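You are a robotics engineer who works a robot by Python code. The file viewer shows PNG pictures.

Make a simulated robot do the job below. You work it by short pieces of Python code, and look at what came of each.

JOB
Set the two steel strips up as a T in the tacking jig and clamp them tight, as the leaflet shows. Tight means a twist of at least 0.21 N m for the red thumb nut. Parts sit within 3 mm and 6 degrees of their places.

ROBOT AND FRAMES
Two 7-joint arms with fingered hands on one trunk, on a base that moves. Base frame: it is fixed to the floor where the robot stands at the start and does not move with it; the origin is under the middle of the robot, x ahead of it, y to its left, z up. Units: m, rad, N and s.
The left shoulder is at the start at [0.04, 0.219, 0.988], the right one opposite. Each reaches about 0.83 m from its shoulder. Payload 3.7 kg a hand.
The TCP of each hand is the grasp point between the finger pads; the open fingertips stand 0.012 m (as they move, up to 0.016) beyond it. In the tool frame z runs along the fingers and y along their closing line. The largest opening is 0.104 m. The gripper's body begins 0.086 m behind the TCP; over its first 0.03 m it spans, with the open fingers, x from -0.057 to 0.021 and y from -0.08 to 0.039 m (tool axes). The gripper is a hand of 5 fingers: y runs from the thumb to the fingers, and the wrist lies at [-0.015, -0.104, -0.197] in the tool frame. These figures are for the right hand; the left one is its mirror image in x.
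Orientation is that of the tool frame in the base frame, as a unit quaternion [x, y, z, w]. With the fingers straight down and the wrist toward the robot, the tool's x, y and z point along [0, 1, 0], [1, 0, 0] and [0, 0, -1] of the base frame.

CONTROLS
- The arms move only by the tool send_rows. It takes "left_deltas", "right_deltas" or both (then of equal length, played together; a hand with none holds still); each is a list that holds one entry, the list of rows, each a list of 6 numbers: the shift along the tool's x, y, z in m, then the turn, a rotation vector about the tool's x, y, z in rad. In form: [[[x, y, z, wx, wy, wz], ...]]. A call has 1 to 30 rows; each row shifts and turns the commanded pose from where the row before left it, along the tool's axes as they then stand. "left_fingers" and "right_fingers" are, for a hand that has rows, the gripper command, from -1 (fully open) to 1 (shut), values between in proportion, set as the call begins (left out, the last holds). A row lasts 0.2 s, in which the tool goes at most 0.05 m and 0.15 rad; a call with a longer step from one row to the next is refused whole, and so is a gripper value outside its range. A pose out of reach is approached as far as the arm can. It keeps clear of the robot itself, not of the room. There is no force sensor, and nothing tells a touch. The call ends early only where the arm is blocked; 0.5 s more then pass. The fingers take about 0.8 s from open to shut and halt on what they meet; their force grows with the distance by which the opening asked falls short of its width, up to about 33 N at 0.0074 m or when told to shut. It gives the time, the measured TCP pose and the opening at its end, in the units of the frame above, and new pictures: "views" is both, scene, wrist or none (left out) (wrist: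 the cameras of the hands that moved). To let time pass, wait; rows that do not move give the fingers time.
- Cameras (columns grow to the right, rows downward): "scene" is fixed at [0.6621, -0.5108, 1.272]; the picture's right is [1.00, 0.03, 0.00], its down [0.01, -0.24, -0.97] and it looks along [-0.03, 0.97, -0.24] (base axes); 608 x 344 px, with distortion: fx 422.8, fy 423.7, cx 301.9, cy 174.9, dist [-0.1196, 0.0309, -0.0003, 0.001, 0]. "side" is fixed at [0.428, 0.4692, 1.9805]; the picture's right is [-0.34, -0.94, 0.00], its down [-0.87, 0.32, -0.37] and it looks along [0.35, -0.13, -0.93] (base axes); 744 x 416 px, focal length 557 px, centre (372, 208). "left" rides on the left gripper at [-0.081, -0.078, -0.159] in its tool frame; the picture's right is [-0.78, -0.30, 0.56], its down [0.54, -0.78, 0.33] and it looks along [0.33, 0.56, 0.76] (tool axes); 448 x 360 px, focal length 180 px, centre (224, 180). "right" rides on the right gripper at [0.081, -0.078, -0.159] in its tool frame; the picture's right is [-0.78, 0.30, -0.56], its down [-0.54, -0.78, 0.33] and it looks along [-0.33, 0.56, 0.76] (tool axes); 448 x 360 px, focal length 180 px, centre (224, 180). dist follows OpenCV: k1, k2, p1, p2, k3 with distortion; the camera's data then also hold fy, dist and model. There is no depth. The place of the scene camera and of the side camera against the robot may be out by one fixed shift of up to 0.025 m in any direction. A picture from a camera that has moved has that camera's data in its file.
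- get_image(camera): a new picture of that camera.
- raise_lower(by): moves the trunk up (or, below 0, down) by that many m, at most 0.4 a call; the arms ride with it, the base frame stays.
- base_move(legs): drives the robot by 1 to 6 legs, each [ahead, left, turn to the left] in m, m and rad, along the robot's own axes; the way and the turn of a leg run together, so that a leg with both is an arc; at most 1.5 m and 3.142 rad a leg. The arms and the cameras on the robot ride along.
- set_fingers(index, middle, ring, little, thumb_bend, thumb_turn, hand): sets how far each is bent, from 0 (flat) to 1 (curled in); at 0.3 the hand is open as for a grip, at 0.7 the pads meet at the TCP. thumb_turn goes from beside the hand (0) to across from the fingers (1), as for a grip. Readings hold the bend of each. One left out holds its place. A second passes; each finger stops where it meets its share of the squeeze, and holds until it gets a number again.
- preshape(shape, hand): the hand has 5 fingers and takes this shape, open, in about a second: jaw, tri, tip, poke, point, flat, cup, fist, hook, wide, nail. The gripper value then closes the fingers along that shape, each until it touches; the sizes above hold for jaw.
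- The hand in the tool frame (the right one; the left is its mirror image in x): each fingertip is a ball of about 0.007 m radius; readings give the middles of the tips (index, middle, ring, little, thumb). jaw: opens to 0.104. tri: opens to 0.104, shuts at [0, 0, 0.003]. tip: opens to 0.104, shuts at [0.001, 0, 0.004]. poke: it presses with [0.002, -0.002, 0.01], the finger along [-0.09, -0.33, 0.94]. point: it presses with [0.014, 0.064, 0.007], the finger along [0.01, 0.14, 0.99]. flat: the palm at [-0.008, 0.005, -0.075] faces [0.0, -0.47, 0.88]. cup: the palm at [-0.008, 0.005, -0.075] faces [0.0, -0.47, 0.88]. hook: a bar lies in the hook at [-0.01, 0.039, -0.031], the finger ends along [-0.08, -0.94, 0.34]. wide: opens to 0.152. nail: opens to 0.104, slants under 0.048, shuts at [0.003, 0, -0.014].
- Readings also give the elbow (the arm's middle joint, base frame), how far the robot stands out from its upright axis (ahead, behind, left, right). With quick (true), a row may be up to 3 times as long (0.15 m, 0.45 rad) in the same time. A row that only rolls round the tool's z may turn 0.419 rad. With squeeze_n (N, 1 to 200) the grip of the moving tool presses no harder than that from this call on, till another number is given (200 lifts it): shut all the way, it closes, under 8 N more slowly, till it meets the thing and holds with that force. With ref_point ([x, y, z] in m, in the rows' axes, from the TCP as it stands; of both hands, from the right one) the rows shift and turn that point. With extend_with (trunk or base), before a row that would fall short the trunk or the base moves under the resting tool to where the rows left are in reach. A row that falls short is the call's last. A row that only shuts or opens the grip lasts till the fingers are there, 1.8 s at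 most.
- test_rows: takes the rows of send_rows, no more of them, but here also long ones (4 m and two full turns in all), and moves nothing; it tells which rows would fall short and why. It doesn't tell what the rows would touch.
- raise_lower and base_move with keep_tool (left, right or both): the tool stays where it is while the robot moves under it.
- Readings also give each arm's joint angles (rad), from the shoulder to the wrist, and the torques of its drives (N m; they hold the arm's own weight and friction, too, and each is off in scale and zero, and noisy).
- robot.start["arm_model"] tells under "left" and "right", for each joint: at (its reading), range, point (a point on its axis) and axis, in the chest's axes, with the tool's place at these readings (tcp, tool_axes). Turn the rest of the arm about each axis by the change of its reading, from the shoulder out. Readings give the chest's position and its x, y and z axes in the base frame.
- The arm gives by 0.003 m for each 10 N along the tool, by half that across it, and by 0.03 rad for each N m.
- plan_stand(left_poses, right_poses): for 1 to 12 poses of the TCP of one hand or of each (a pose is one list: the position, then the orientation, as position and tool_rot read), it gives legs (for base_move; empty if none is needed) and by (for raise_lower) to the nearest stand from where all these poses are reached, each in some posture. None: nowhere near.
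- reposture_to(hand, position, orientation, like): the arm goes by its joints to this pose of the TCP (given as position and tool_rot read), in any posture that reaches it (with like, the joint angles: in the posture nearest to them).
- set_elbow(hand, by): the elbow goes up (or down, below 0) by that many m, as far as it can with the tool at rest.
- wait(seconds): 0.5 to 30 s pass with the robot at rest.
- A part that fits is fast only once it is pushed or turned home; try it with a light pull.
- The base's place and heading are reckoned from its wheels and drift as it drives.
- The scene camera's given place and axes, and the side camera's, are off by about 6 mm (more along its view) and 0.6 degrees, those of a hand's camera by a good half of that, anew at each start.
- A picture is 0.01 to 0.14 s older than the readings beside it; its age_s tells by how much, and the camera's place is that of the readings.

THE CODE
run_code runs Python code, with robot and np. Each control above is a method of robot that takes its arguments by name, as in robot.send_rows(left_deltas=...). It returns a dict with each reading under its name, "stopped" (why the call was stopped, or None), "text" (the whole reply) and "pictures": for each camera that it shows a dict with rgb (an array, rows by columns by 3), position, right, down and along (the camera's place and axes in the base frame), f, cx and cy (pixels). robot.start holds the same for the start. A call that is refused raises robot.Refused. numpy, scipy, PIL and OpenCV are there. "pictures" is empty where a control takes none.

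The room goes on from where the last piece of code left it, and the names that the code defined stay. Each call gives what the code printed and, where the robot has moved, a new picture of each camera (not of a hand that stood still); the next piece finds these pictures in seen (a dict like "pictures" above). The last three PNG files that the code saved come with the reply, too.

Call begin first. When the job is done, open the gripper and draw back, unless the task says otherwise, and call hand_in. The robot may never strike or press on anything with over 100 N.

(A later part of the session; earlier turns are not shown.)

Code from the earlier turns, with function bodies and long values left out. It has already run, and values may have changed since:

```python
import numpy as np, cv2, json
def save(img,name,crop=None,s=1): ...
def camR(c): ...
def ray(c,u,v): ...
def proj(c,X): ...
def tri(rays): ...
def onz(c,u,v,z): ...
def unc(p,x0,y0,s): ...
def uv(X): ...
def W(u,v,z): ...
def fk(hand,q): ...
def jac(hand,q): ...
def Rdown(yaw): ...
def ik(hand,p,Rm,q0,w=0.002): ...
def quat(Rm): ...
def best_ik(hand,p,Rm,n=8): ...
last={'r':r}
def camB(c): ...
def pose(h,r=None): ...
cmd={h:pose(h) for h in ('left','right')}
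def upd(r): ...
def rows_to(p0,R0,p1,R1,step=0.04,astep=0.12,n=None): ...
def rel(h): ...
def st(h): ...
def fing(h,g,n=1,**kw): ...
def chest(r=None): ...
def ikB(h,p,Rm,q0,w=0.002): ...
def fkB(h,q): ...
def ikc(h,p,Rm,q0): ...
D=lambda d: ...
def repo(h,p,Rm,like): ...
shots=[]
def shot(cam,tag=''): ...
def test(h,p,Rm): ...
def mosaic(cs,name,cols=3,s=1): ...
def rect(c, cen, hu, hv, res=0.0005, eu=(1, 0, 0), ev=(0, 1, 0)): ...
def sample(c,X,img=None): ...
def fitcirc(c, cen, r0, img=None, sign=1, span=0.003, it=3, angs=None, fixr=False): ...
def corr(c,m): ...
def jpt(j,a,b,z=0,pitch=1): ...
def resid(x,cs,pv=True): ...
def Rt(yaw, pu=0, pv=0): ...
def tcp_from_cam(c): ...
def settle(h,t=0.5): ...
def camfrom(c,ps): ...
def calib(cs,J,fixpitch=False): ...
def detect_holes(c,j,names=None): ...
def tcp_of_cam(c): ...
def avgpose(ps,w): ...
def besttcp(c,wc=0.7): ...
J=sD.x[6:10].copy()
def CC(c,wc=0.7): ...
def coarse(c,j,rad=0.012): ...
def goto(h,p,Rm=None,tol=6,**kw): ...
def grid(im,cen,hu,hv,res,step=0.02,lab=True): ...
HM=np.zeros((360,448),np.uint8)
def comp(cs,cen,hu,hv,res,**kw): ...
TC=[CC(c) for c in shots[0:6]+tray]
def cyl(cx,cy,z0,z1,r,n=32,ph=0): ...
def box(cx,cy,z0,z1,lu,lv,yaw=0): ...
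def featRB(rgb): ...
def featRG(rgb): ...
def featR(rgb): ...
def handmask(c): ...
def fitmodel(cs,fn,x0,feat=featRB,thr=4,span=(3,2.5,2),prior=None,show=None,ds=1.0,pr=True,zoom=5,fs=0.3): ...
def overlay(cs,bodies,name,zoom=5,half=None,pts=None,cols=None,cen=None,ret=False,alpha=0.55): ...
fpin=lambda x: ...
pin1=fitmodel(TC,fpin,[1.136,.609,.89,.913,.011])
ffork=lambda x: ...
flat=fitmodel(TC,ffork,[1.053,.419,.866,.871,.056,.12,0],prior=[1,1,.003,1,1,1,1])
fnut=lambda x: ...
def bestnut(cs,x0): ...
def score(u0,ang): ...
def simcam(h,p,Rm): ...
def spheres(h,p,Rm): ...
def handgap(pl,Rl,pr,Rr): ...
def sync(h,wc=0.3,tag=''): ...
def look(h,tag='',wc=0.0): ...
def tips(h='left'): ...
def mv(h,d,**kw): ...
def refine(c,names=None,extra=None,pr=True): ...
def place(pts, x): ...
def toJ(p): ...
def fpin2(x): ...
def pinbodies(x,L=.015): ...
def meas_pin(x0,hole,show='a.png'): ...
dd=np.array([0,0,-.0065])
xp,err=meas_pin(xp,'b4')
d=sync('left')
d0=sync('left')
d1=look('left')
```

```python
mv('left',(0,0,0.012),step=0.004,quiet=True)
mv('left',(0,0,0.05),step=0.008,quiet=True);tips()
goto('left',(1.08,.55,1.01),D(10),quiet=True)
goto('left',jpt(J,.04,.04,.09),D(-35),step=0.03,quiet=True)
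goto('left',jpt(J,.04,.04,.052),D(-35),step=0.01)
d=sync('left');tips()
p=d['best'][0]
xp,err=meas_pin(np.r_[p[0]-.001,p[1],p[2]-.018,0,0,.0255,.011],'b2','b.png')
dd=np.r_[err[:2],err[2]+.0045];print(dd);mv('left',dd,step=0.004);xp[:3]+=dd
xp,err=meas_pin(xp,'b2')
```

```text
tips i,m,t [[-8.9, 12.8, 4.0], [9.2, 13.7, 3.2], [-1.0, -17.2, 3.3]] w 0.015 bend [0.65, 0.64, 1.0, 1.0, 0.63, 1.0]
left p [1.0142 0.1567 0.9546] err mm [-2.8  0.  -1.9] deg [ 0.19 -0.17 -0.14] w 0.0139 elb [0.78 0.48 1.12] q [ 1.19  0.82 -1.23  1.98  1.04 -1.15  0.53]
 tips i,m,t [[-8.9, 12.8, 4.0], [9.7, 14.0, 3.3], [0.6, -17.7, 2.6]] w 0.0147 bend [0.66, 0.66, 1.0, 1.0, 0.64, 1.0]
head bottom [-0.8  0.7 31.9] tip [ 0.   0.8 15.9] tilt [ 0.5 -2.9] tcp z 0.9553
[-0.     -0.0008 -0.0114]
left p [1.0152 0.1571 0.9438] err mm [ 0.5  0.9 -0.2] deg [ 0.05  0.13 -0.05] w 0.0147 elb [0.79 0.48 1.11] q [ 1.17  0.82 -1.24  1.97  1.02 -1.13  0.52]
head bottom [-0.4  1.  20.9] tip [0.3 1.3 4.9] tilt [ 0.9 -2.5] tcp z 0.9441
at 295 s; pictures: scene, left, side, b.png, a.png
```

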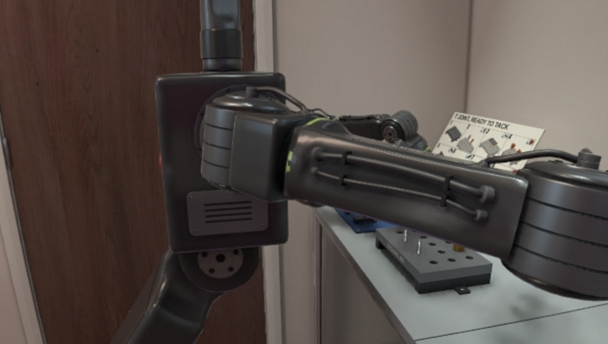

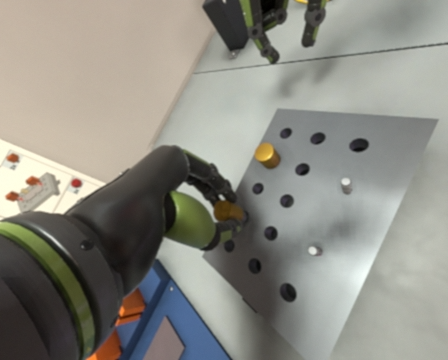

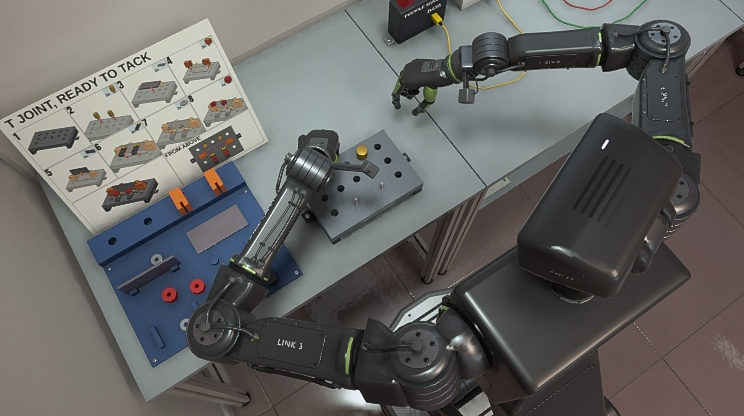

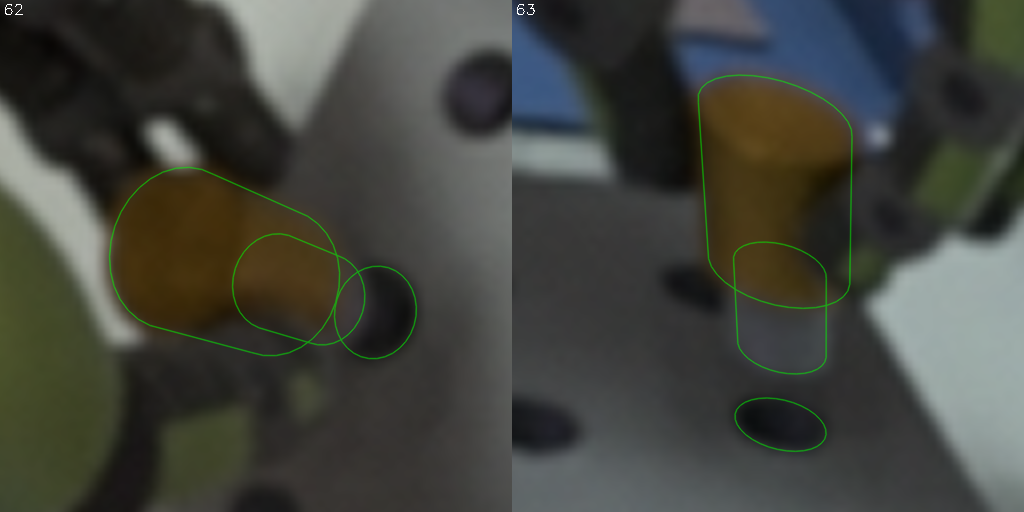

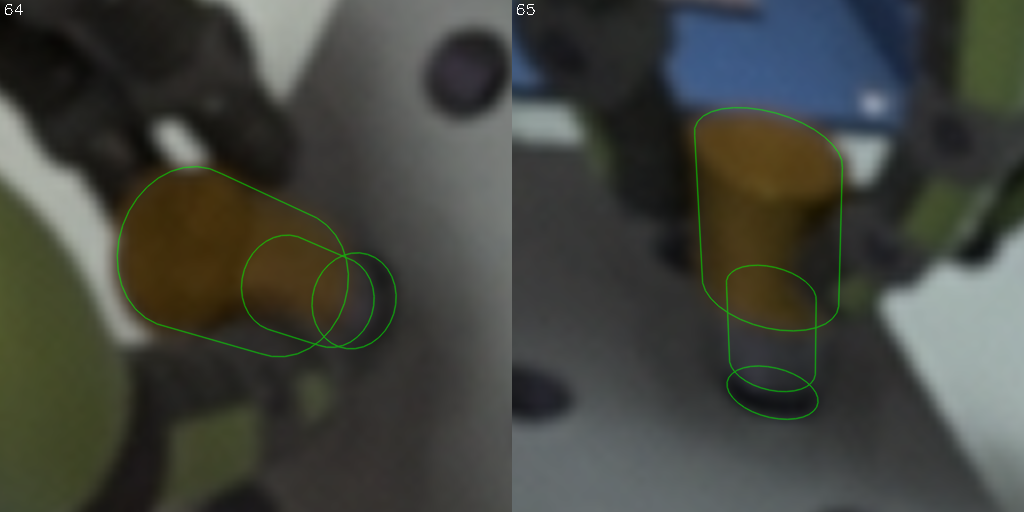

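```python
mv('left',(0,-.0009,-.002),step=0.002,quiet=True)
mv('left',(0,0,-.008),step=0.002);xp[:3]+=[0,-.001,-.01]
xp,err=meas_pin(xp,'b2');print(last['r']['left_joint torques'])
```

```text
left p [1.016  0.1561 0.9342] err mm [1.3 0.8 0.2] deg [-0.02 -0.02 -0.05] w 0.0149 elb [0.78 0.48 1.11] q [ 1.15  0.81 -1.25  1.96  1.   -1.11  0.52]
head bottom [ 0.2  0.2 10.8] tip [ 0.3  0.2 -5.2] tilt [-0.  -0.2] tcp z 0.9338
[14.93, 2.42, 7.88, 1.96, -0.44, 0.83, -0.09]
at 297 s; pictures: scene, left, side, a.png
```

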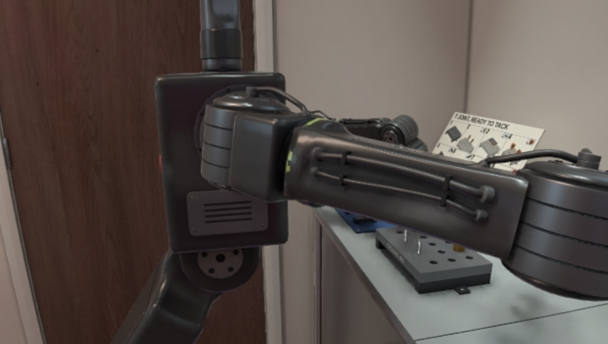

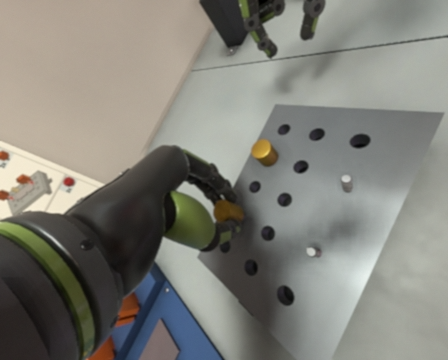

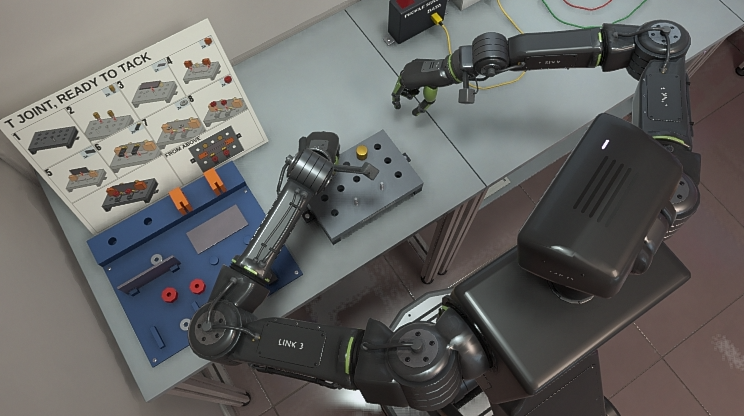

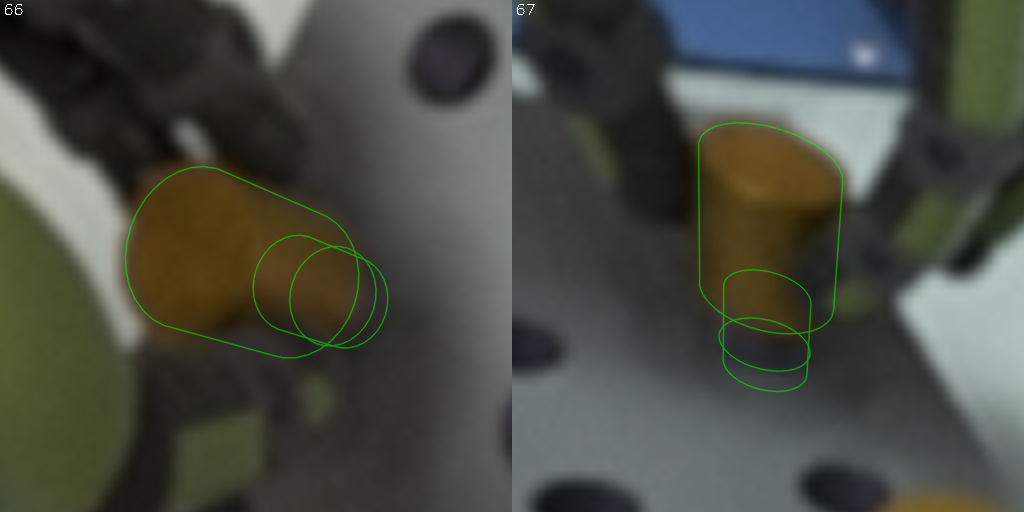

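```python
mv('left',(0,0,-.0135),step=0.002);xp[2]-=.0102
xp,err=meas_pin(xp,'b2','b.png');print(last['r']['left_joint torques'])
if abs(toJ(xp[:3])[2])<0.0016:
    fing('left',0.2,n=3)
    mv('left',(0,0,.05),step=0.015)
    xp,err=meas_pin(xp,'b2')
```

```text
left p [1.0166 0.156  0.9224] err mm [1.9 0.7 1.9] deg [-0.13 -0.06 -0.05] w 0.0154 elb [0.78 0.48 1.1 ] q [ 1.15  0.82 -1.29  1.96  0.98 -1.08  0.54]
head bottom [0.1 0.2 0.5] tip [  0.2   0.5 -15.5] tilt [ 1.1 -0.3] tcp z 0.9225
[12.89, 1.71, 6.37, 1.65, -0.35, 0.48, -0.13]
left p [1.0142 0.1549 0.9714] err mm [-0.4 -0.4  0.9] deg [-0.02 -0.02 -0.05] w 0.0426 elb [0.79 0.48 1.12] q [ 1.24  0.82 -1.23  1.98  1.08 -1.18  0.53]
head bottom [0.4 0.3 0.9] tip [  0.3   0.2 -15.1] tilt [-0.2  0.5] tcp z 0.9711
at 303 s; pictures: scene, left, side, b.png, a.png
```

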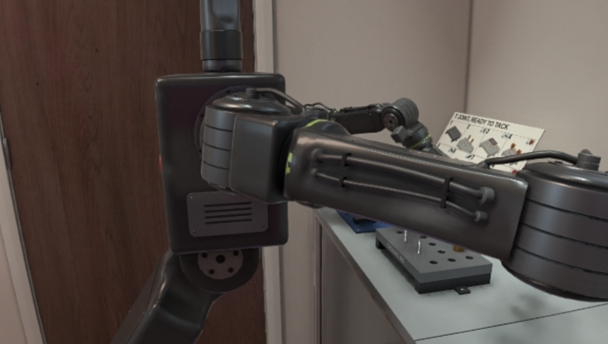

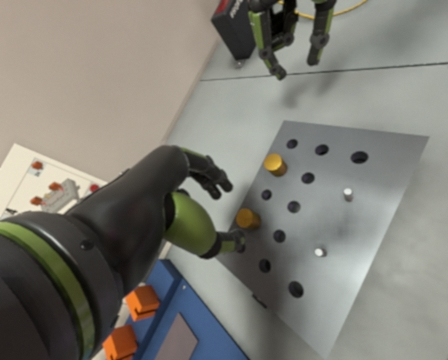

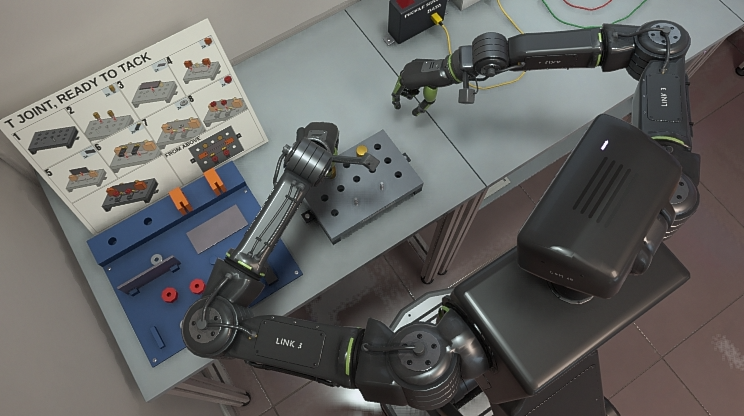

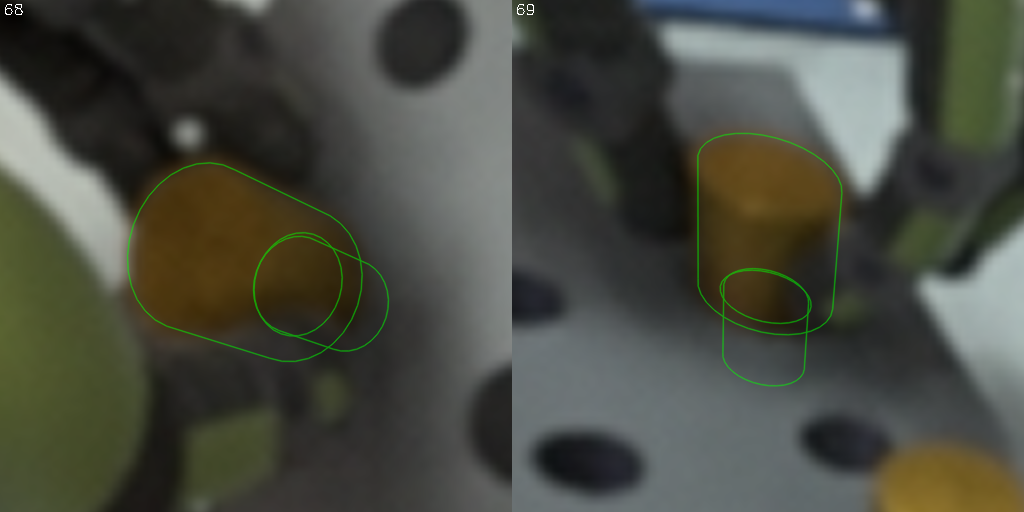

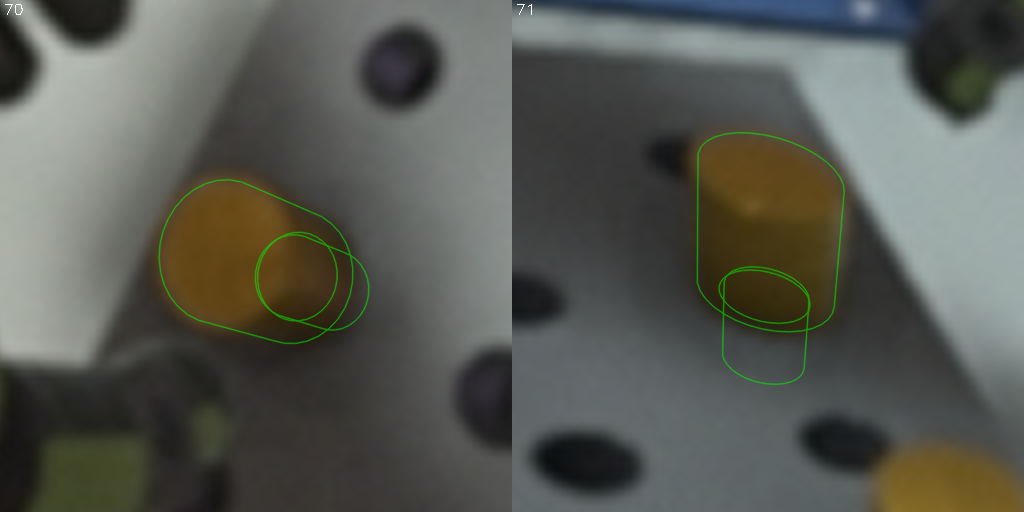

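```python
goto('left',(1.05,.13,0.985),D(0),quiet=True)
def prof(x=-0.009):
    settle('left');dr=look('right');p,Rm=avgpose([pose('left'),cmd['left']],[1,.5])
    cen=p+Rm@[x,0,-.02]
    im,X=rect(dr,cen,0.05,0.08,0.0004,eu=-Rm[:,2],ev=-Rm[:,1])
    im=np.clip(im.astype(float)*1.5,0,255).astype(np.uint8)
    for y in range(-70,71,10):
        for z in range(-60,31,10): cv2.drawMarker(im,(int(200+y/0.4),int(125+(z+20)/0.4)),(255,0,0) if (y==0 or z==0) else (255,255,0),cv2.MARKER_CROSS,3,1)
    for t in np.array(last['r']['left_fingertips'])[[0,4]]*1000: cv2.circle(im,(int(200+t[1]/0.4),int(125+(t[2]+20)/0.4)),int(7/0.4),(0,255,255),1)
    return im
ims=[]
for shp,g in (('tri',-0.25),('tri',-0.05),('nail',-0.25),('nail',-0.05),('nail',0.35),('nail',0.6)):
    if last['r']['left_shape']!=shp: upd(robot.preshape(shape=shp,hand='left'))
    fing('left',g,n=3);ims.append(prof(-0.009 if shp=='tri' else 0));print(shp,g,end='');tips()
mosaic(ims,'a.png',2,2)
print(fitmodel(TC,lambda x:[box(1.139,.493,.8655,x[0],2*(1.139-x[1]),.33,.006)],[.887,1.108],feat=lambda r:-featR(r),thr=2))
cen=(1.10,.43,.887);save(grid(comp(TC,cen,0.04,0.1,0.0002),cen,0.04,0.1,0.0002,0.01),'b.png')
```

```text
tri -0.25 tips i,m,t [[-9.2, 39.4, 3.7], [9.3, 38.9, 4.1], [0.3, -40.5, 3.0]] w 0.0641 bend [0.45, 0.45, 0.95, 0.96, 0.45, 0.99]
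tri -0.05 tips i,m,t [[-8.7, 34.6, 4.5], [8.1, 34.4, 4.3], [0.5, -34.3, 3.0]] w 0.0541 bend [0.49, 0.49, 0.95, 0.96, 0.49, 1.0]
nail -0.25 tips i,m,t [[-0.4, 39.5, -0.1], [9.3, -4.0, -47.2], [-0.3, -39.4, -2.2]] w 0.0647 bend [0.47, 0.93, 0.95, 0.96, 0.4, 1.0]
nail -0.05 tips i,m,t [[-1.1, 33.6, -9.6], [9.3, -4.0, -47.2], [0.2, -34.9, -10.5]] w 0.0544 bend [0.55, 0.93, 0.95, 0.96, 0.38, 1.0]
nail 0.35 tips i,m,t [[-1.5, 24.0, -14.5], [9.3, -4.0, -47.2], [-2.1, -25.2, -14.7]] w 0.0342 bend [0.68, 0.93, 0.95, 0.96, 0.49, 1.0]
nail 0.6 tips i,m,t [[-2.7, 17.0, -13.7], [9.3, -4.0, -47.2], [-1.9, -17.6, -14.5]] w 0.0214 bend [0.72, 0.93, 0.95, 0.96, 0.5, 1.0]
[0.8882 1.1097] n 3490 med px 0.24
[0.8882 1.1097]
at 317 s; pictures: scene, left, side, a.png, b.png
```

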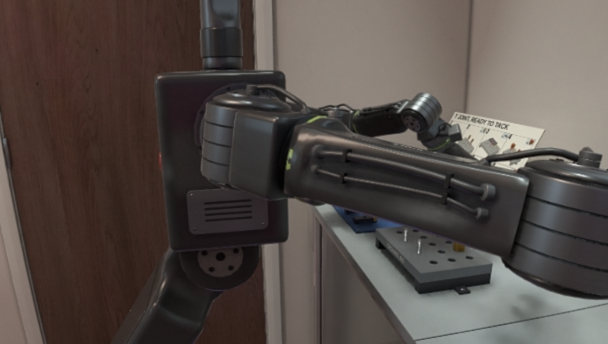

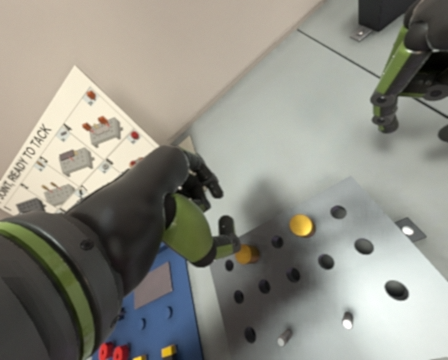

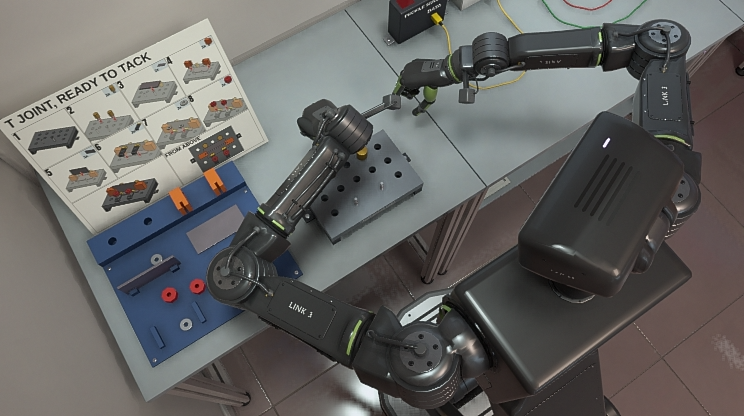

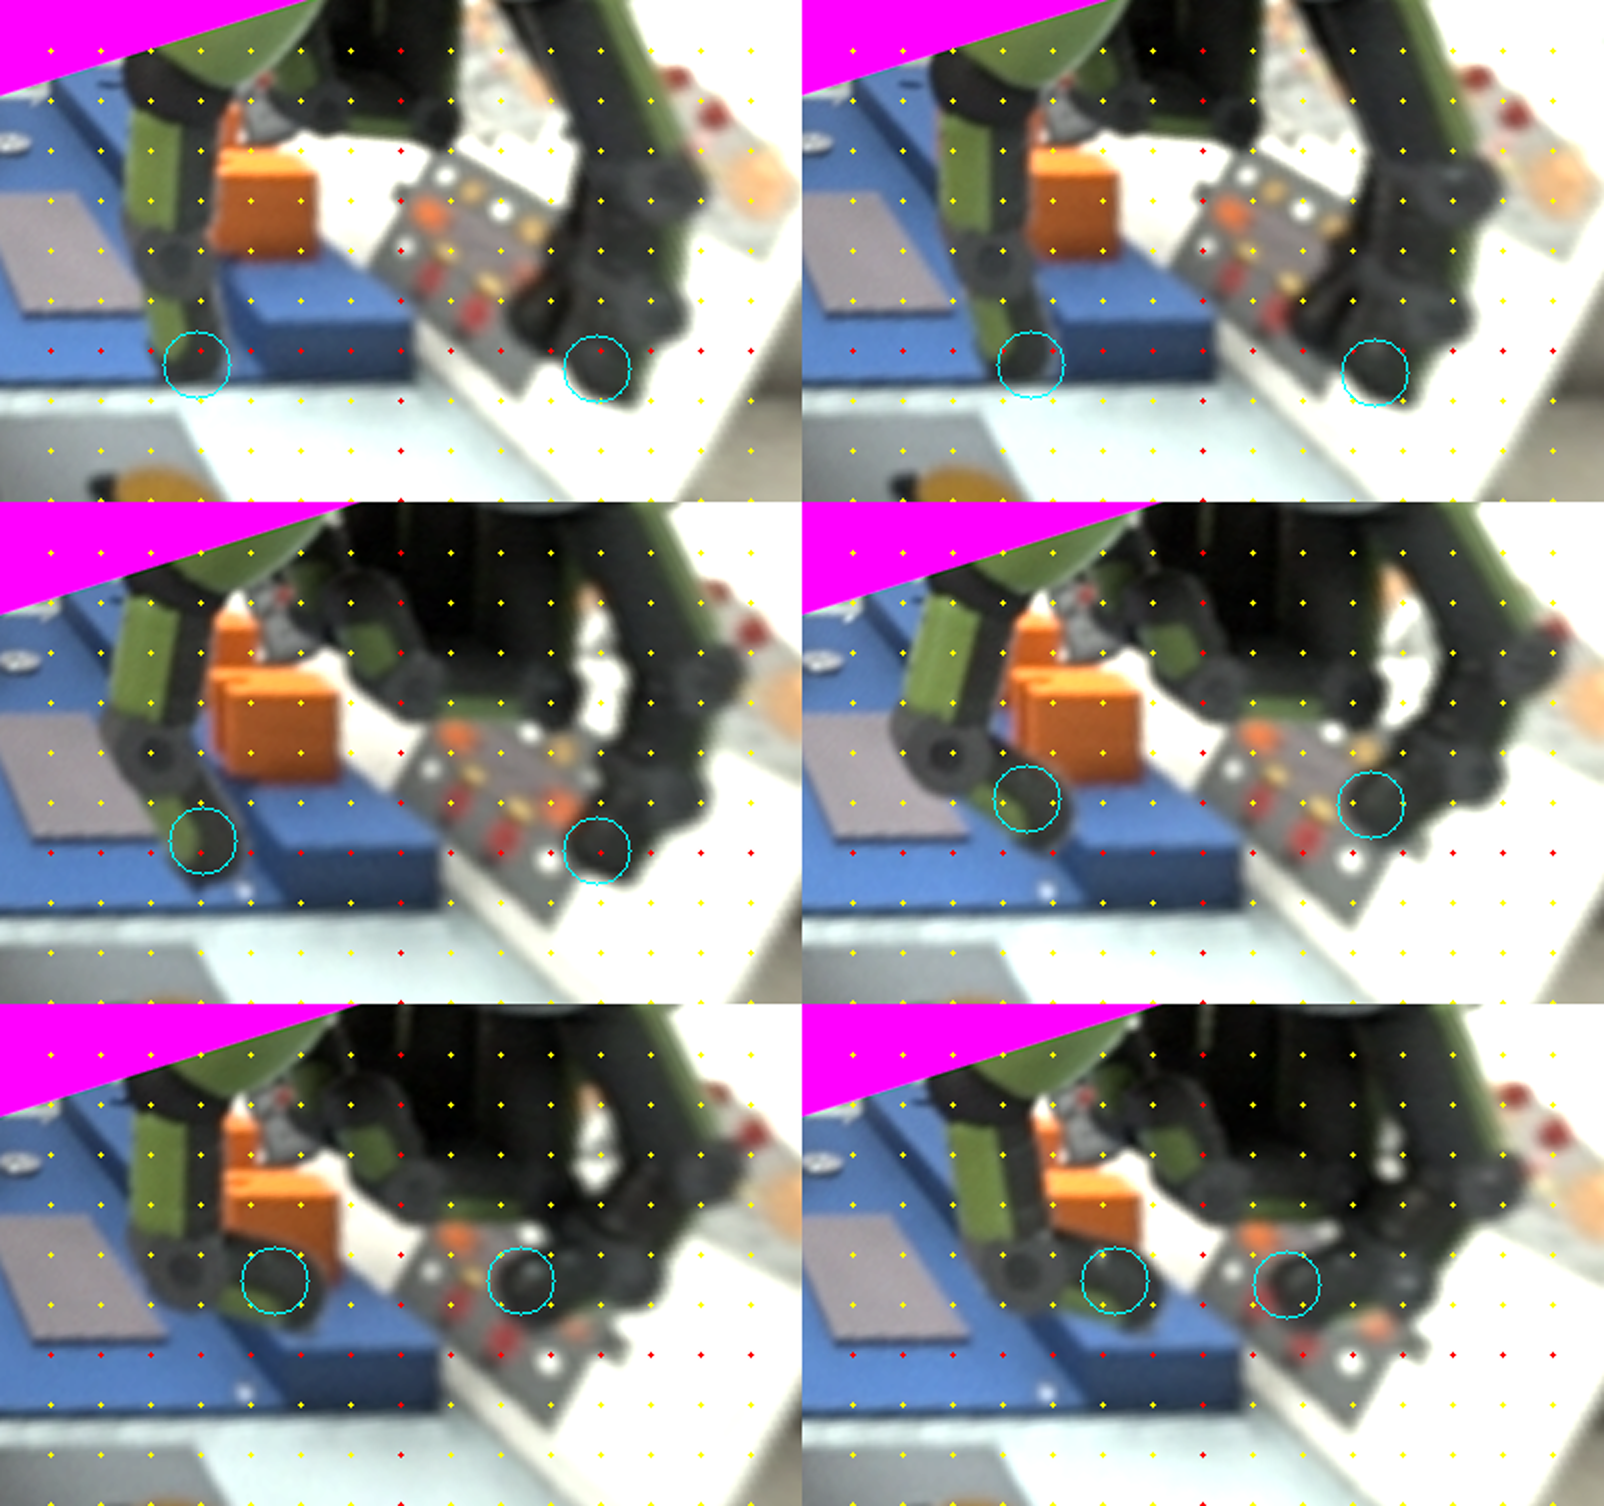

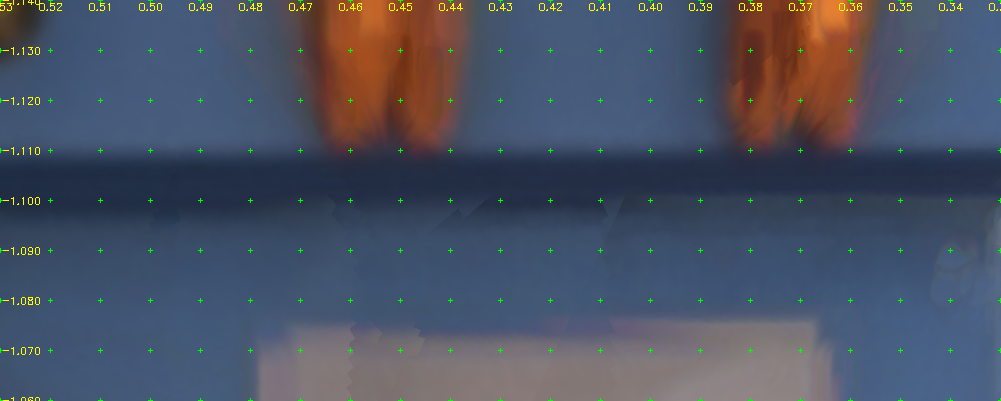

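```python
SIG=np.array([.5,.5,.3,.3,.08,.08,.04])
def tq(h='left'): return np.array(last['r'][h+'_joint torques'])
def tqavg(h='left',n=3):
    o=[]
    for i in range(n): settle(h);o.append(tq(h))
    return np.mean(o,0)
def force(t0,t=None,h='left'):
    cp,cR=chest();Jm=jac(h,np.array(last['r'][h+'_joint angles']));t=tq(h) if t is None else t
    A=(cR@Jm[:3]).T/SIG[:,None];lam=np.diag([.3,.3,.02])
    return np.linalg.lstsq(np.vstack([A,lam]),np.r_[-(t-t0)/SIG,0,0,0],rcond=None)[0]
def descend(h,dz,n,t0=None,stop=5,dxy=(0,0)):
    t0=tq(h) if t0 is None else t0
    for i in range(n):
        mv(h,(dxy[0],dxy[1],-dz),step=0.002,quiet=True,tol=9);F=force(t0,h=h);e,a=rel(h)
        print('  cmd z %.4f meas z %.4f err'%(cmd[h][0][2],pose(h)[0][2]),np.round(e,1),'F',np.round(F,1))
        if F[2]>stop: return True
    return False
upd(robot.preshape(shape='tri',hand='left'))
Rf=D(0.45)
goto('left',(1.05,.3,1.0),Rf,quiet=True,left_fingers=-0.25)
goto('left',(1.049,.418,.95),Rf,quiet=True)
sync('left')
goto('left',(1.0505,.418,.905),Rf,step=.01);d=sync('left');tips()
print(fitmodel([d],ffork,flat,prior=[1,1,1e-4,1e-4,.0005,.0005,1]))
goto('left',(1.0507,.418,.888),Rf,step=.004);d=sync('left');print(d['best'][0])
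overlay([d],ffork(flat),'a.png',zoom=5,half=75)
```

```text
left p [1.0515 0.4188 0.9049] err mm [ 1.   0.8 -0.1] deg [-0.18 -0.14  0.07] w 0.0676 elb [0.68 0.55 1.13] q [ 1.03  1.23 -1.17  1.75  1.02 -0.93  0.63]
 tips i,m,t [[-8.6, 39.9, 3.9], [9.6, 39.7, 3.3], [0.1, -40.9, 3.2]] w 0.0676 bend [0.45, 0.45, 0.95, 0.96, 0.43, 0.99]
[1.0527 0.4189 0.8687 0.8705 0.0563 0.1206 0.0074] n 182 med px 0.08
[1.0527 0.4189 0.8687 0.8705 0.0563 0.1206 0.0074]
left p [1.0525 0.4182 0.8868] err mm [ 1.8  0.2 -1.2] deg [-0.18 -0.14  0.07] w 0.0676 elb [0.68 0.55 1.13] q [ 1.    1.22 -1.18  1.73  0.98 -0.89  0.65]
[1.0526 0.4183 0.8872]
at 326 s; pictures: scene, left, side, a.png
```

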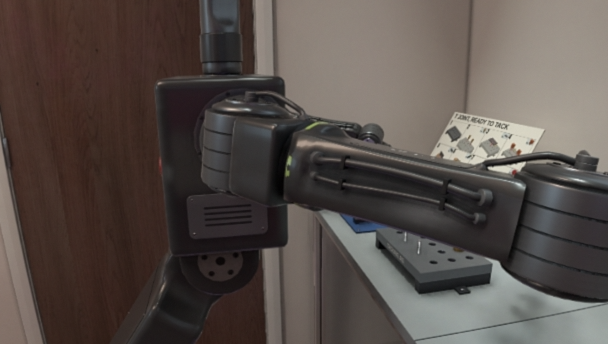

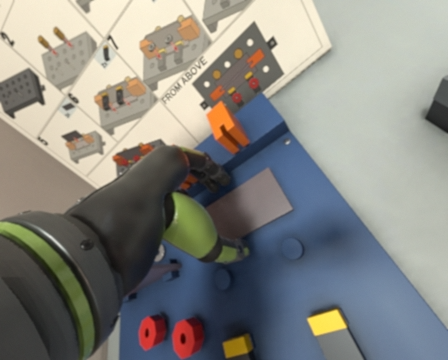

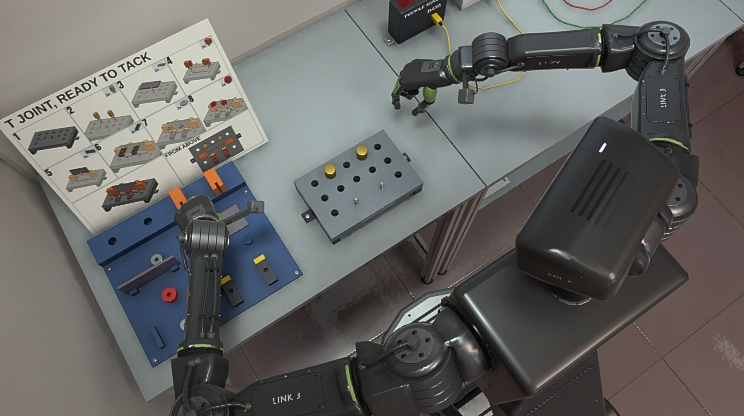

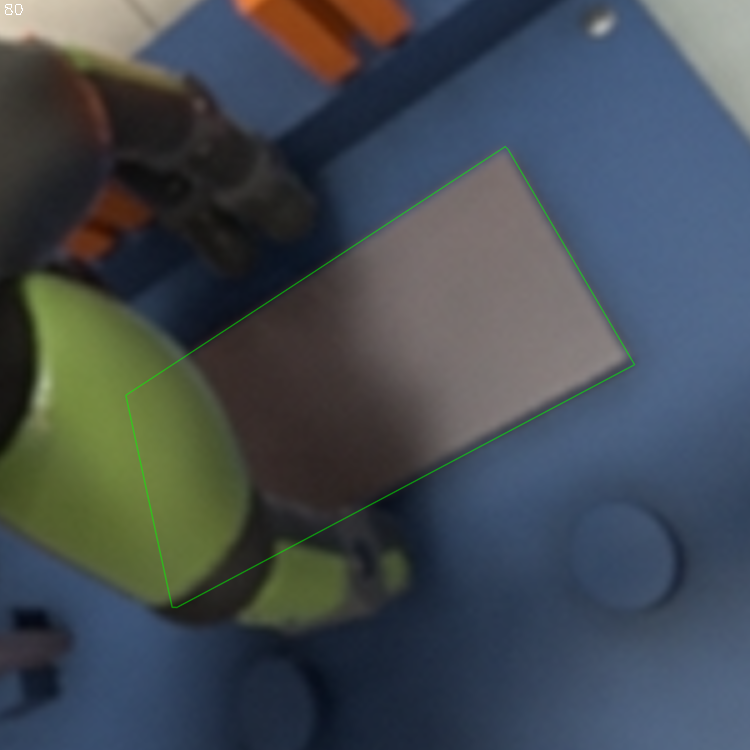

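```python
mv('left',(-.0018,0,-.002),step=.002)
t0=tqavg()
descend('left',.002,7,t0,stop=4)
tips();d=look('left');overlay([d],ffork(flat),'a.png',zoom=5,half=75)
```

```text
left p [1.0508 0.4189 0.8863] err mm [0.2 0.6 1. ] deg [-0.05 -0.03  0.01] w 0.0676 elb [0.68 0.55 1.12] q [ 0.99  1.22 -1.18  1.74  0.98 -0.89  0.65]
  cmd z 0.8833 meas z 0.8845 err [-2.1  0.4  1.2] F [-1.2  0.   1.5]
  cmd z 0.8813 meas z 0.8818 err [-0.8  1.6  0.5] F [-0.2  0.   0.9]
  cmd z 0.8793 meas z 0.8809 err [-0.4  0.4  1.6] F [-0.1 -0.5  0.2]
  cmd z 0.8773 meas z 0.8782 err [-1.6 -0.   0.9] F [-1.1  0.2  1.3]
  cmd z 0.8753 meas z 0.8778 err [-1.5  0.2  2.5] F [ 0.6 -0.1  2.6]
  cmd z 0.8733 meas z 0.8773 err [-0.   0.3  4. ] F [-0.7  0.3  5. ]
 tips i,m,t [[-9.0, 40.2, 4.4], [9.2, 38.9, 4.1], [0.3, -43.9, 2.9]] w 0.0666 bend [0.44, 0.46, 0.95, 0.97, 0.43, 0.99]
at 333 s; pictures: scene, left, side, a.png
```

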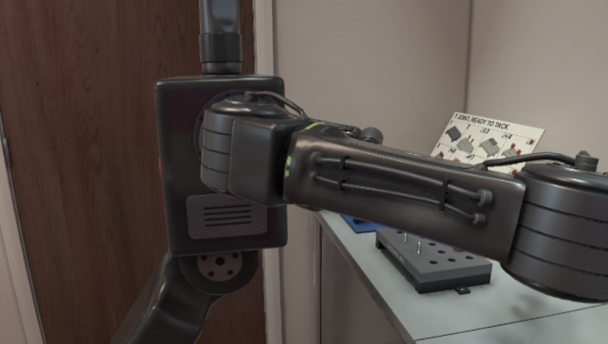

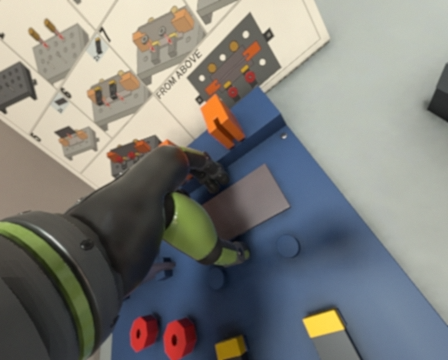

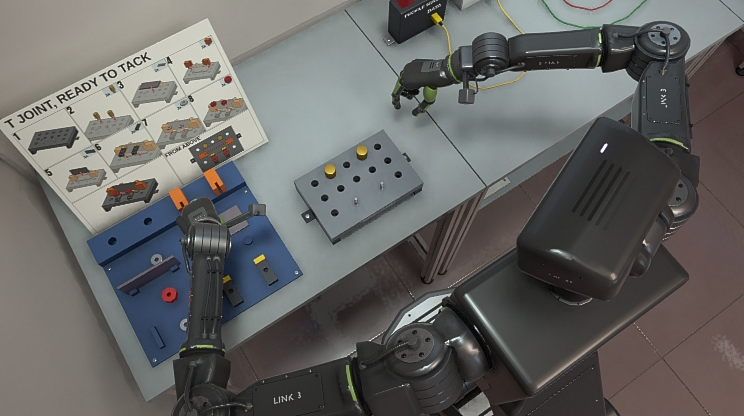

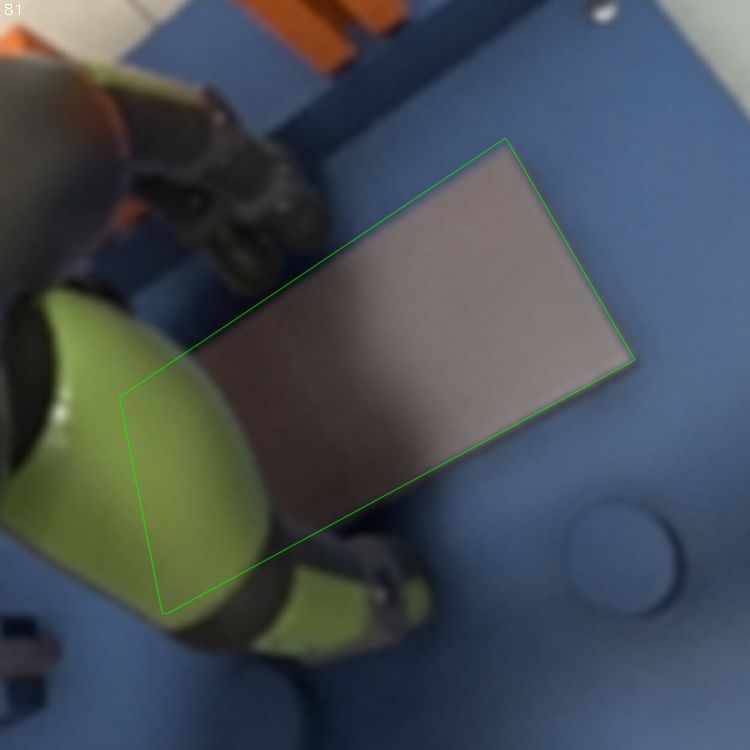

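```python
mv('left',(0,0,.0018),step=.002)
fing('left',1,squeeze_n=18);settle('left');st('left');tips();print(force(t0))
d0=look('left')
mv('left',(-.001,0,.012),step=.003);settle('left');tips();print(force(t0))
d1=look('left');e1=look('right')
overlay([d0,d1],ffork(flat),'a.png',zoom=4,half=75)
```

```text
left p [1.0504 0.4185 0.8777] err mm [-0.2  0.2  2.6] deg [ 0.02 -0.11  0.08] w 0.0666 elb [0.68 0.55 1.12] q [ 0.97  1.22 -1.19  1.73  0.96 -0.87  0.66]
left p [1.0508 0.4182 0.8777] err mm [ 0.2 -0.1  2.6] deg [ 0.18 -0.13  0.08] w 0.0501 elb [0.68 0.55 1.13] q [ 0.98  1.21 -1.19  1.72  0.96 -0.87  0.66]
 tips i,m,t [[-8.9, 29.6, 3.8], [8.9, 30.9, 3.0], [0.3, -35.5, 2.8]] w 0.0501 bend [0.52, 0.52, 0.96, 0.97, 0.5, 1.0]
[-1.0098  0.1223  5.0984]
left p [1.0477 0.4198 0.8881] err mm [-1.9  1.5  1. ] deg [0.2  0.03 0.08] w 0.024 elb [0.68 0.55 1.13] q [ 0.99  1.23 -1.18  1.74  0.98 -0.89  0.65]
 tips i,m,t [[-9.1, 6.1, 3.6], [8.4, 4.0, 3.9], [-0.2, -8.7, 3.6]] w 0.0002 bend [0.7, 0.71, 0.95, 0.96, 0.7, 1.0]
[-0.5367 -0.0855  0.8533]
at 337 s; pictures: scene, left, side, a.png
```

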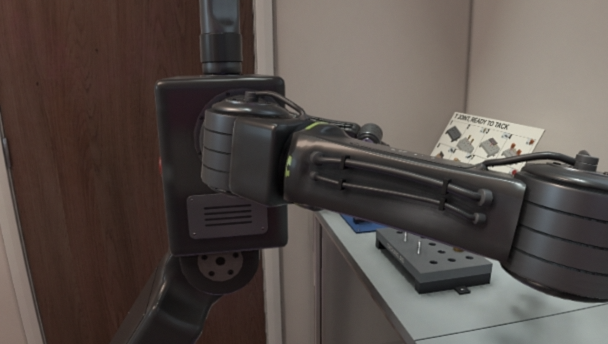

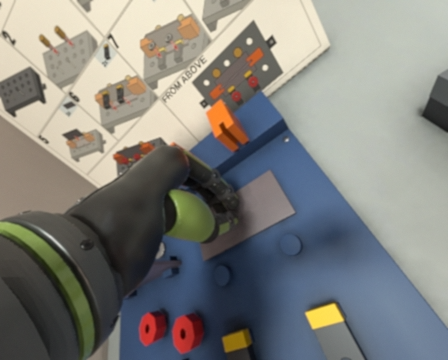

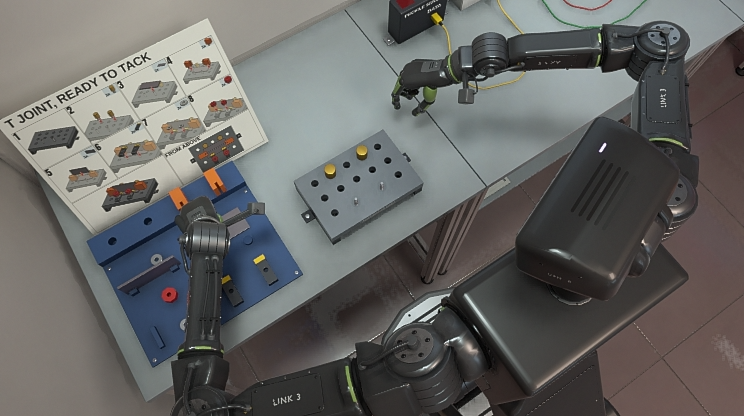

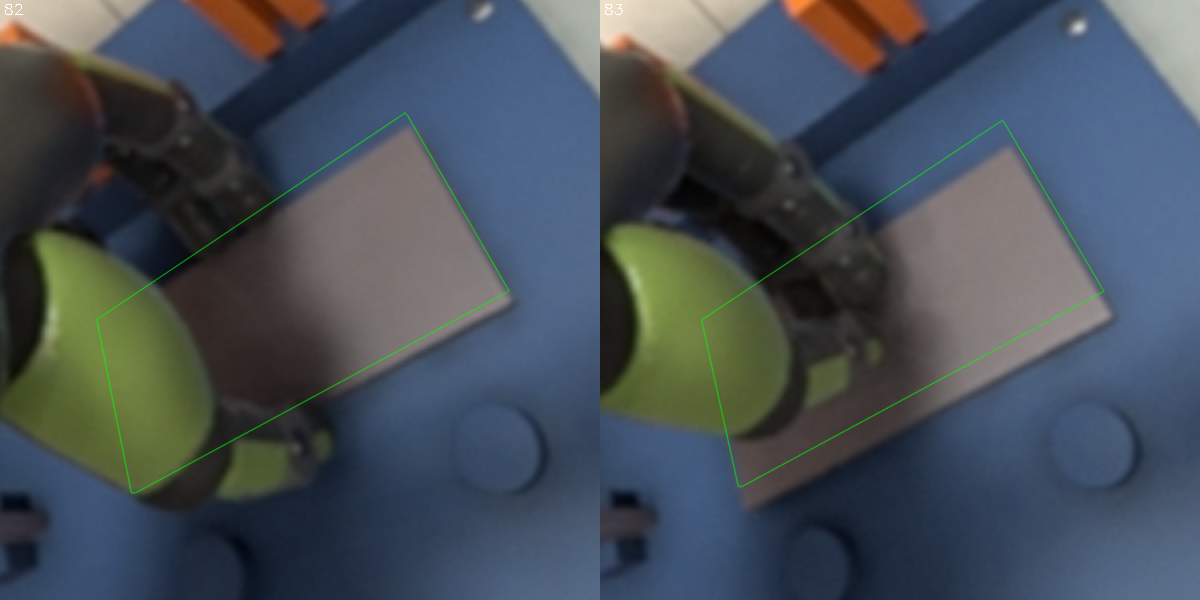

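```python
mv('left',(-.01,0,.06),step=.02,quiet=True)
upd(robot.preshape(shape='nail',hand='left'))
goto('left',(1.05,.50,.97),D(0),quiet=True);da=sync('left');da['mask']=HM
goto('left',(1.09,.44,.98),D(-40),quiet=True);db=sync('left');db['mask']=HM
flat2=fitmodel([da,db],ffork,flat+[-.007,0,0,0,0,0,0],prior=[1,1,1e-4,1e-4,.0005,.0005,1],span=(5,3,2))
# pose for a true side view by the right camera
cr=CC(shots[-3] if shots[-3]['cam']=='right' else [s for s in shots if s['cam']=='right'][-1],0)
o,dv=ray(cr,150,60);print(o,dv)
for dist in (.13,.15,.17):
    xa=dv;za=np.array([0,0,-1.]);za=za-xa*(za@xa);za/=np.linalg.norm(za);Rs=np.stack([xa,np.cross(za,xa),za],1)
    ps=o+dv*dist+za*0.008
    print(dist,ps,handgap(ps,Rs,*cmd['right']),ikc('left',ps,Rs,last['r']['left_joint angles']))
```

```text
[1.0451 0.4198 0.8687 0.8705 0.0565 0.1204 0.0152] n 528 med px 0.11
[ 0.9285 -0.0902  1.1041] [ 0.3934  0.8285 -0.3985]
0.13 [0.9783 0.0146 1.0449] 0.04850150890706189 (array([ 1.4669,  0.5928, -1.3323,  1.9728,  1.2321, -1.091 ,  1.1067]), np.float64(6.615827321706094e-06))
0.15 [0.9861 0.0312 1.0369] 0.054827752654917926 (array([ 1.427 ,  0.634 , -1.309 ,  1.9639,  1.2424, -1.0805,  1.0426]), np.float64(6.113069932617178e-06))
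0.17 [0.994  0.0478 1.029 ] 0.06359659466013182 (array([ 1.3876,  0.6725, -1.2845,  1.9505,  1.2559, -1.0694,  0.9763]), np.float64(5.4763315322839975e-06))
at 347 s; pictures: scene, left, side
```

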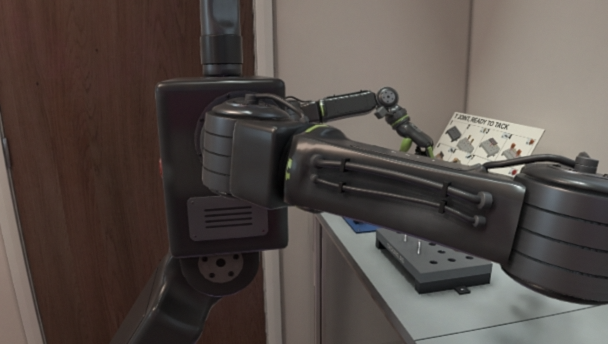

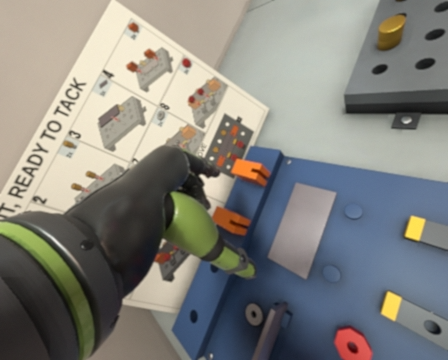

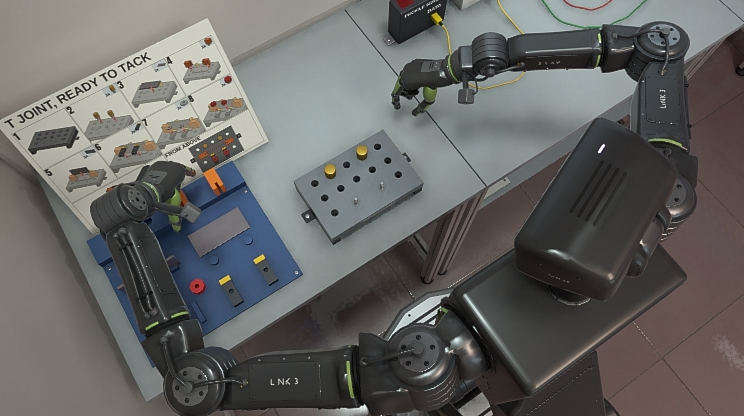

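```python
o,dv=ray(cr,235,75);dist=.17
xa=dv;za=np.array([0,0,-1.]);za=za-xa*(za@xa);za/=np.linalg.norm(za);Rs=np.stack([xa,np.cross(za,xa),za],1)
ps=o+dv*dist+za*0.008
g_=handgap(ps,Rs,*cmd['right']);print(dv,ps,g_,ikc('left',ps,Rs,last['r']['left_joint angles']))
if g_>0.025:
    goto('left',(1.05,.2,1.05),D(-40),quiet=True,left_fingers=-0.15)
    goto('left',ps+[0,.05,0],Rs,quiet=True)
    goto('left',ps,Rs,step=.02)
    ims=[]
    for g in (-0.25,-0.12,0.0,0.12,0.35,0.55):
        fing('left',g,n=4);ims.append(prof(0));print(g,end='');tips()
    mosaic(ims,'a.png',2,2)
```

```text
[ 0.711   0.6348 -0.3026] [1.0475 0.0161 1.045 ] 0.026038690951017247 (array([ 1.4425,  0.4288, -1.238 ,  1.4881,  1.5743, -1.1451,  0.2625]), np.float64(4.966772100269214e-06))
left p [1.0483 0.0154 1.0447] err mm [ 0.7 -0.7 -0.3] deg [0.1  0.21 0.02] w 0.0596 elb [0.86 0.37 1.14] q [ 1.4   0.41 -1.16  1.48  1.52 -1.2   0.26]
-0.25 tips i,m,t [[0.2, 39.8, -2.1], [8.0, -4.2, -46.2], [-0.8, -41.4, -1.4]] w 0.0647 bend [0.47, 0.93, 0.95, 0.96, 0.39, 1.0]
-0.12 tips i,m,t [[0.4, 35.9, -6.8], [8.0, -4.2, -46.2], [0.8, -37.0, -8.3]] w 0.0576 bend [0.52, 0.93, 0.95, 0.96, 0.38, 1.0]
0.0 tips i,m,t [[-0.7, 33.4, -11.0], [8.0, -4.2, -46.2], [-0.9, -33.7, -11.9]] w 0.0512 bend [0.57, 0.93, 0.95, 0.96, 0.38, 1.0]
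0.12 tips i,m,t [[-1.2, 30.5, -14.2], [8.0, -4.2, -46.2], [-0.5, -29.9, -13.6]] w 0.0443 bend [0.61, 0.93, 0.95, 0.96, 0.4, 1.0]
0.35 tips i,m,t [[-1.4, 24.7, -14.6], [8.0, -4.2, -46.2], [-1.0, -25.5, -15.3]] w 0.0341 bend [0.69, 0.93, 0.95, 0.96, 0.5, 1.0]
0.55 tips i,m,t [[-3.1, 19.0, -14.4], [8.0, -4.2, -46.2], [-1.8, -19.9, -14.6]] w 0.0238 bend [0.72, 0.93, 0.95, 0.96, 0.5, 1.0]
at 366 s; pictures: scene, left, side, a.png
```

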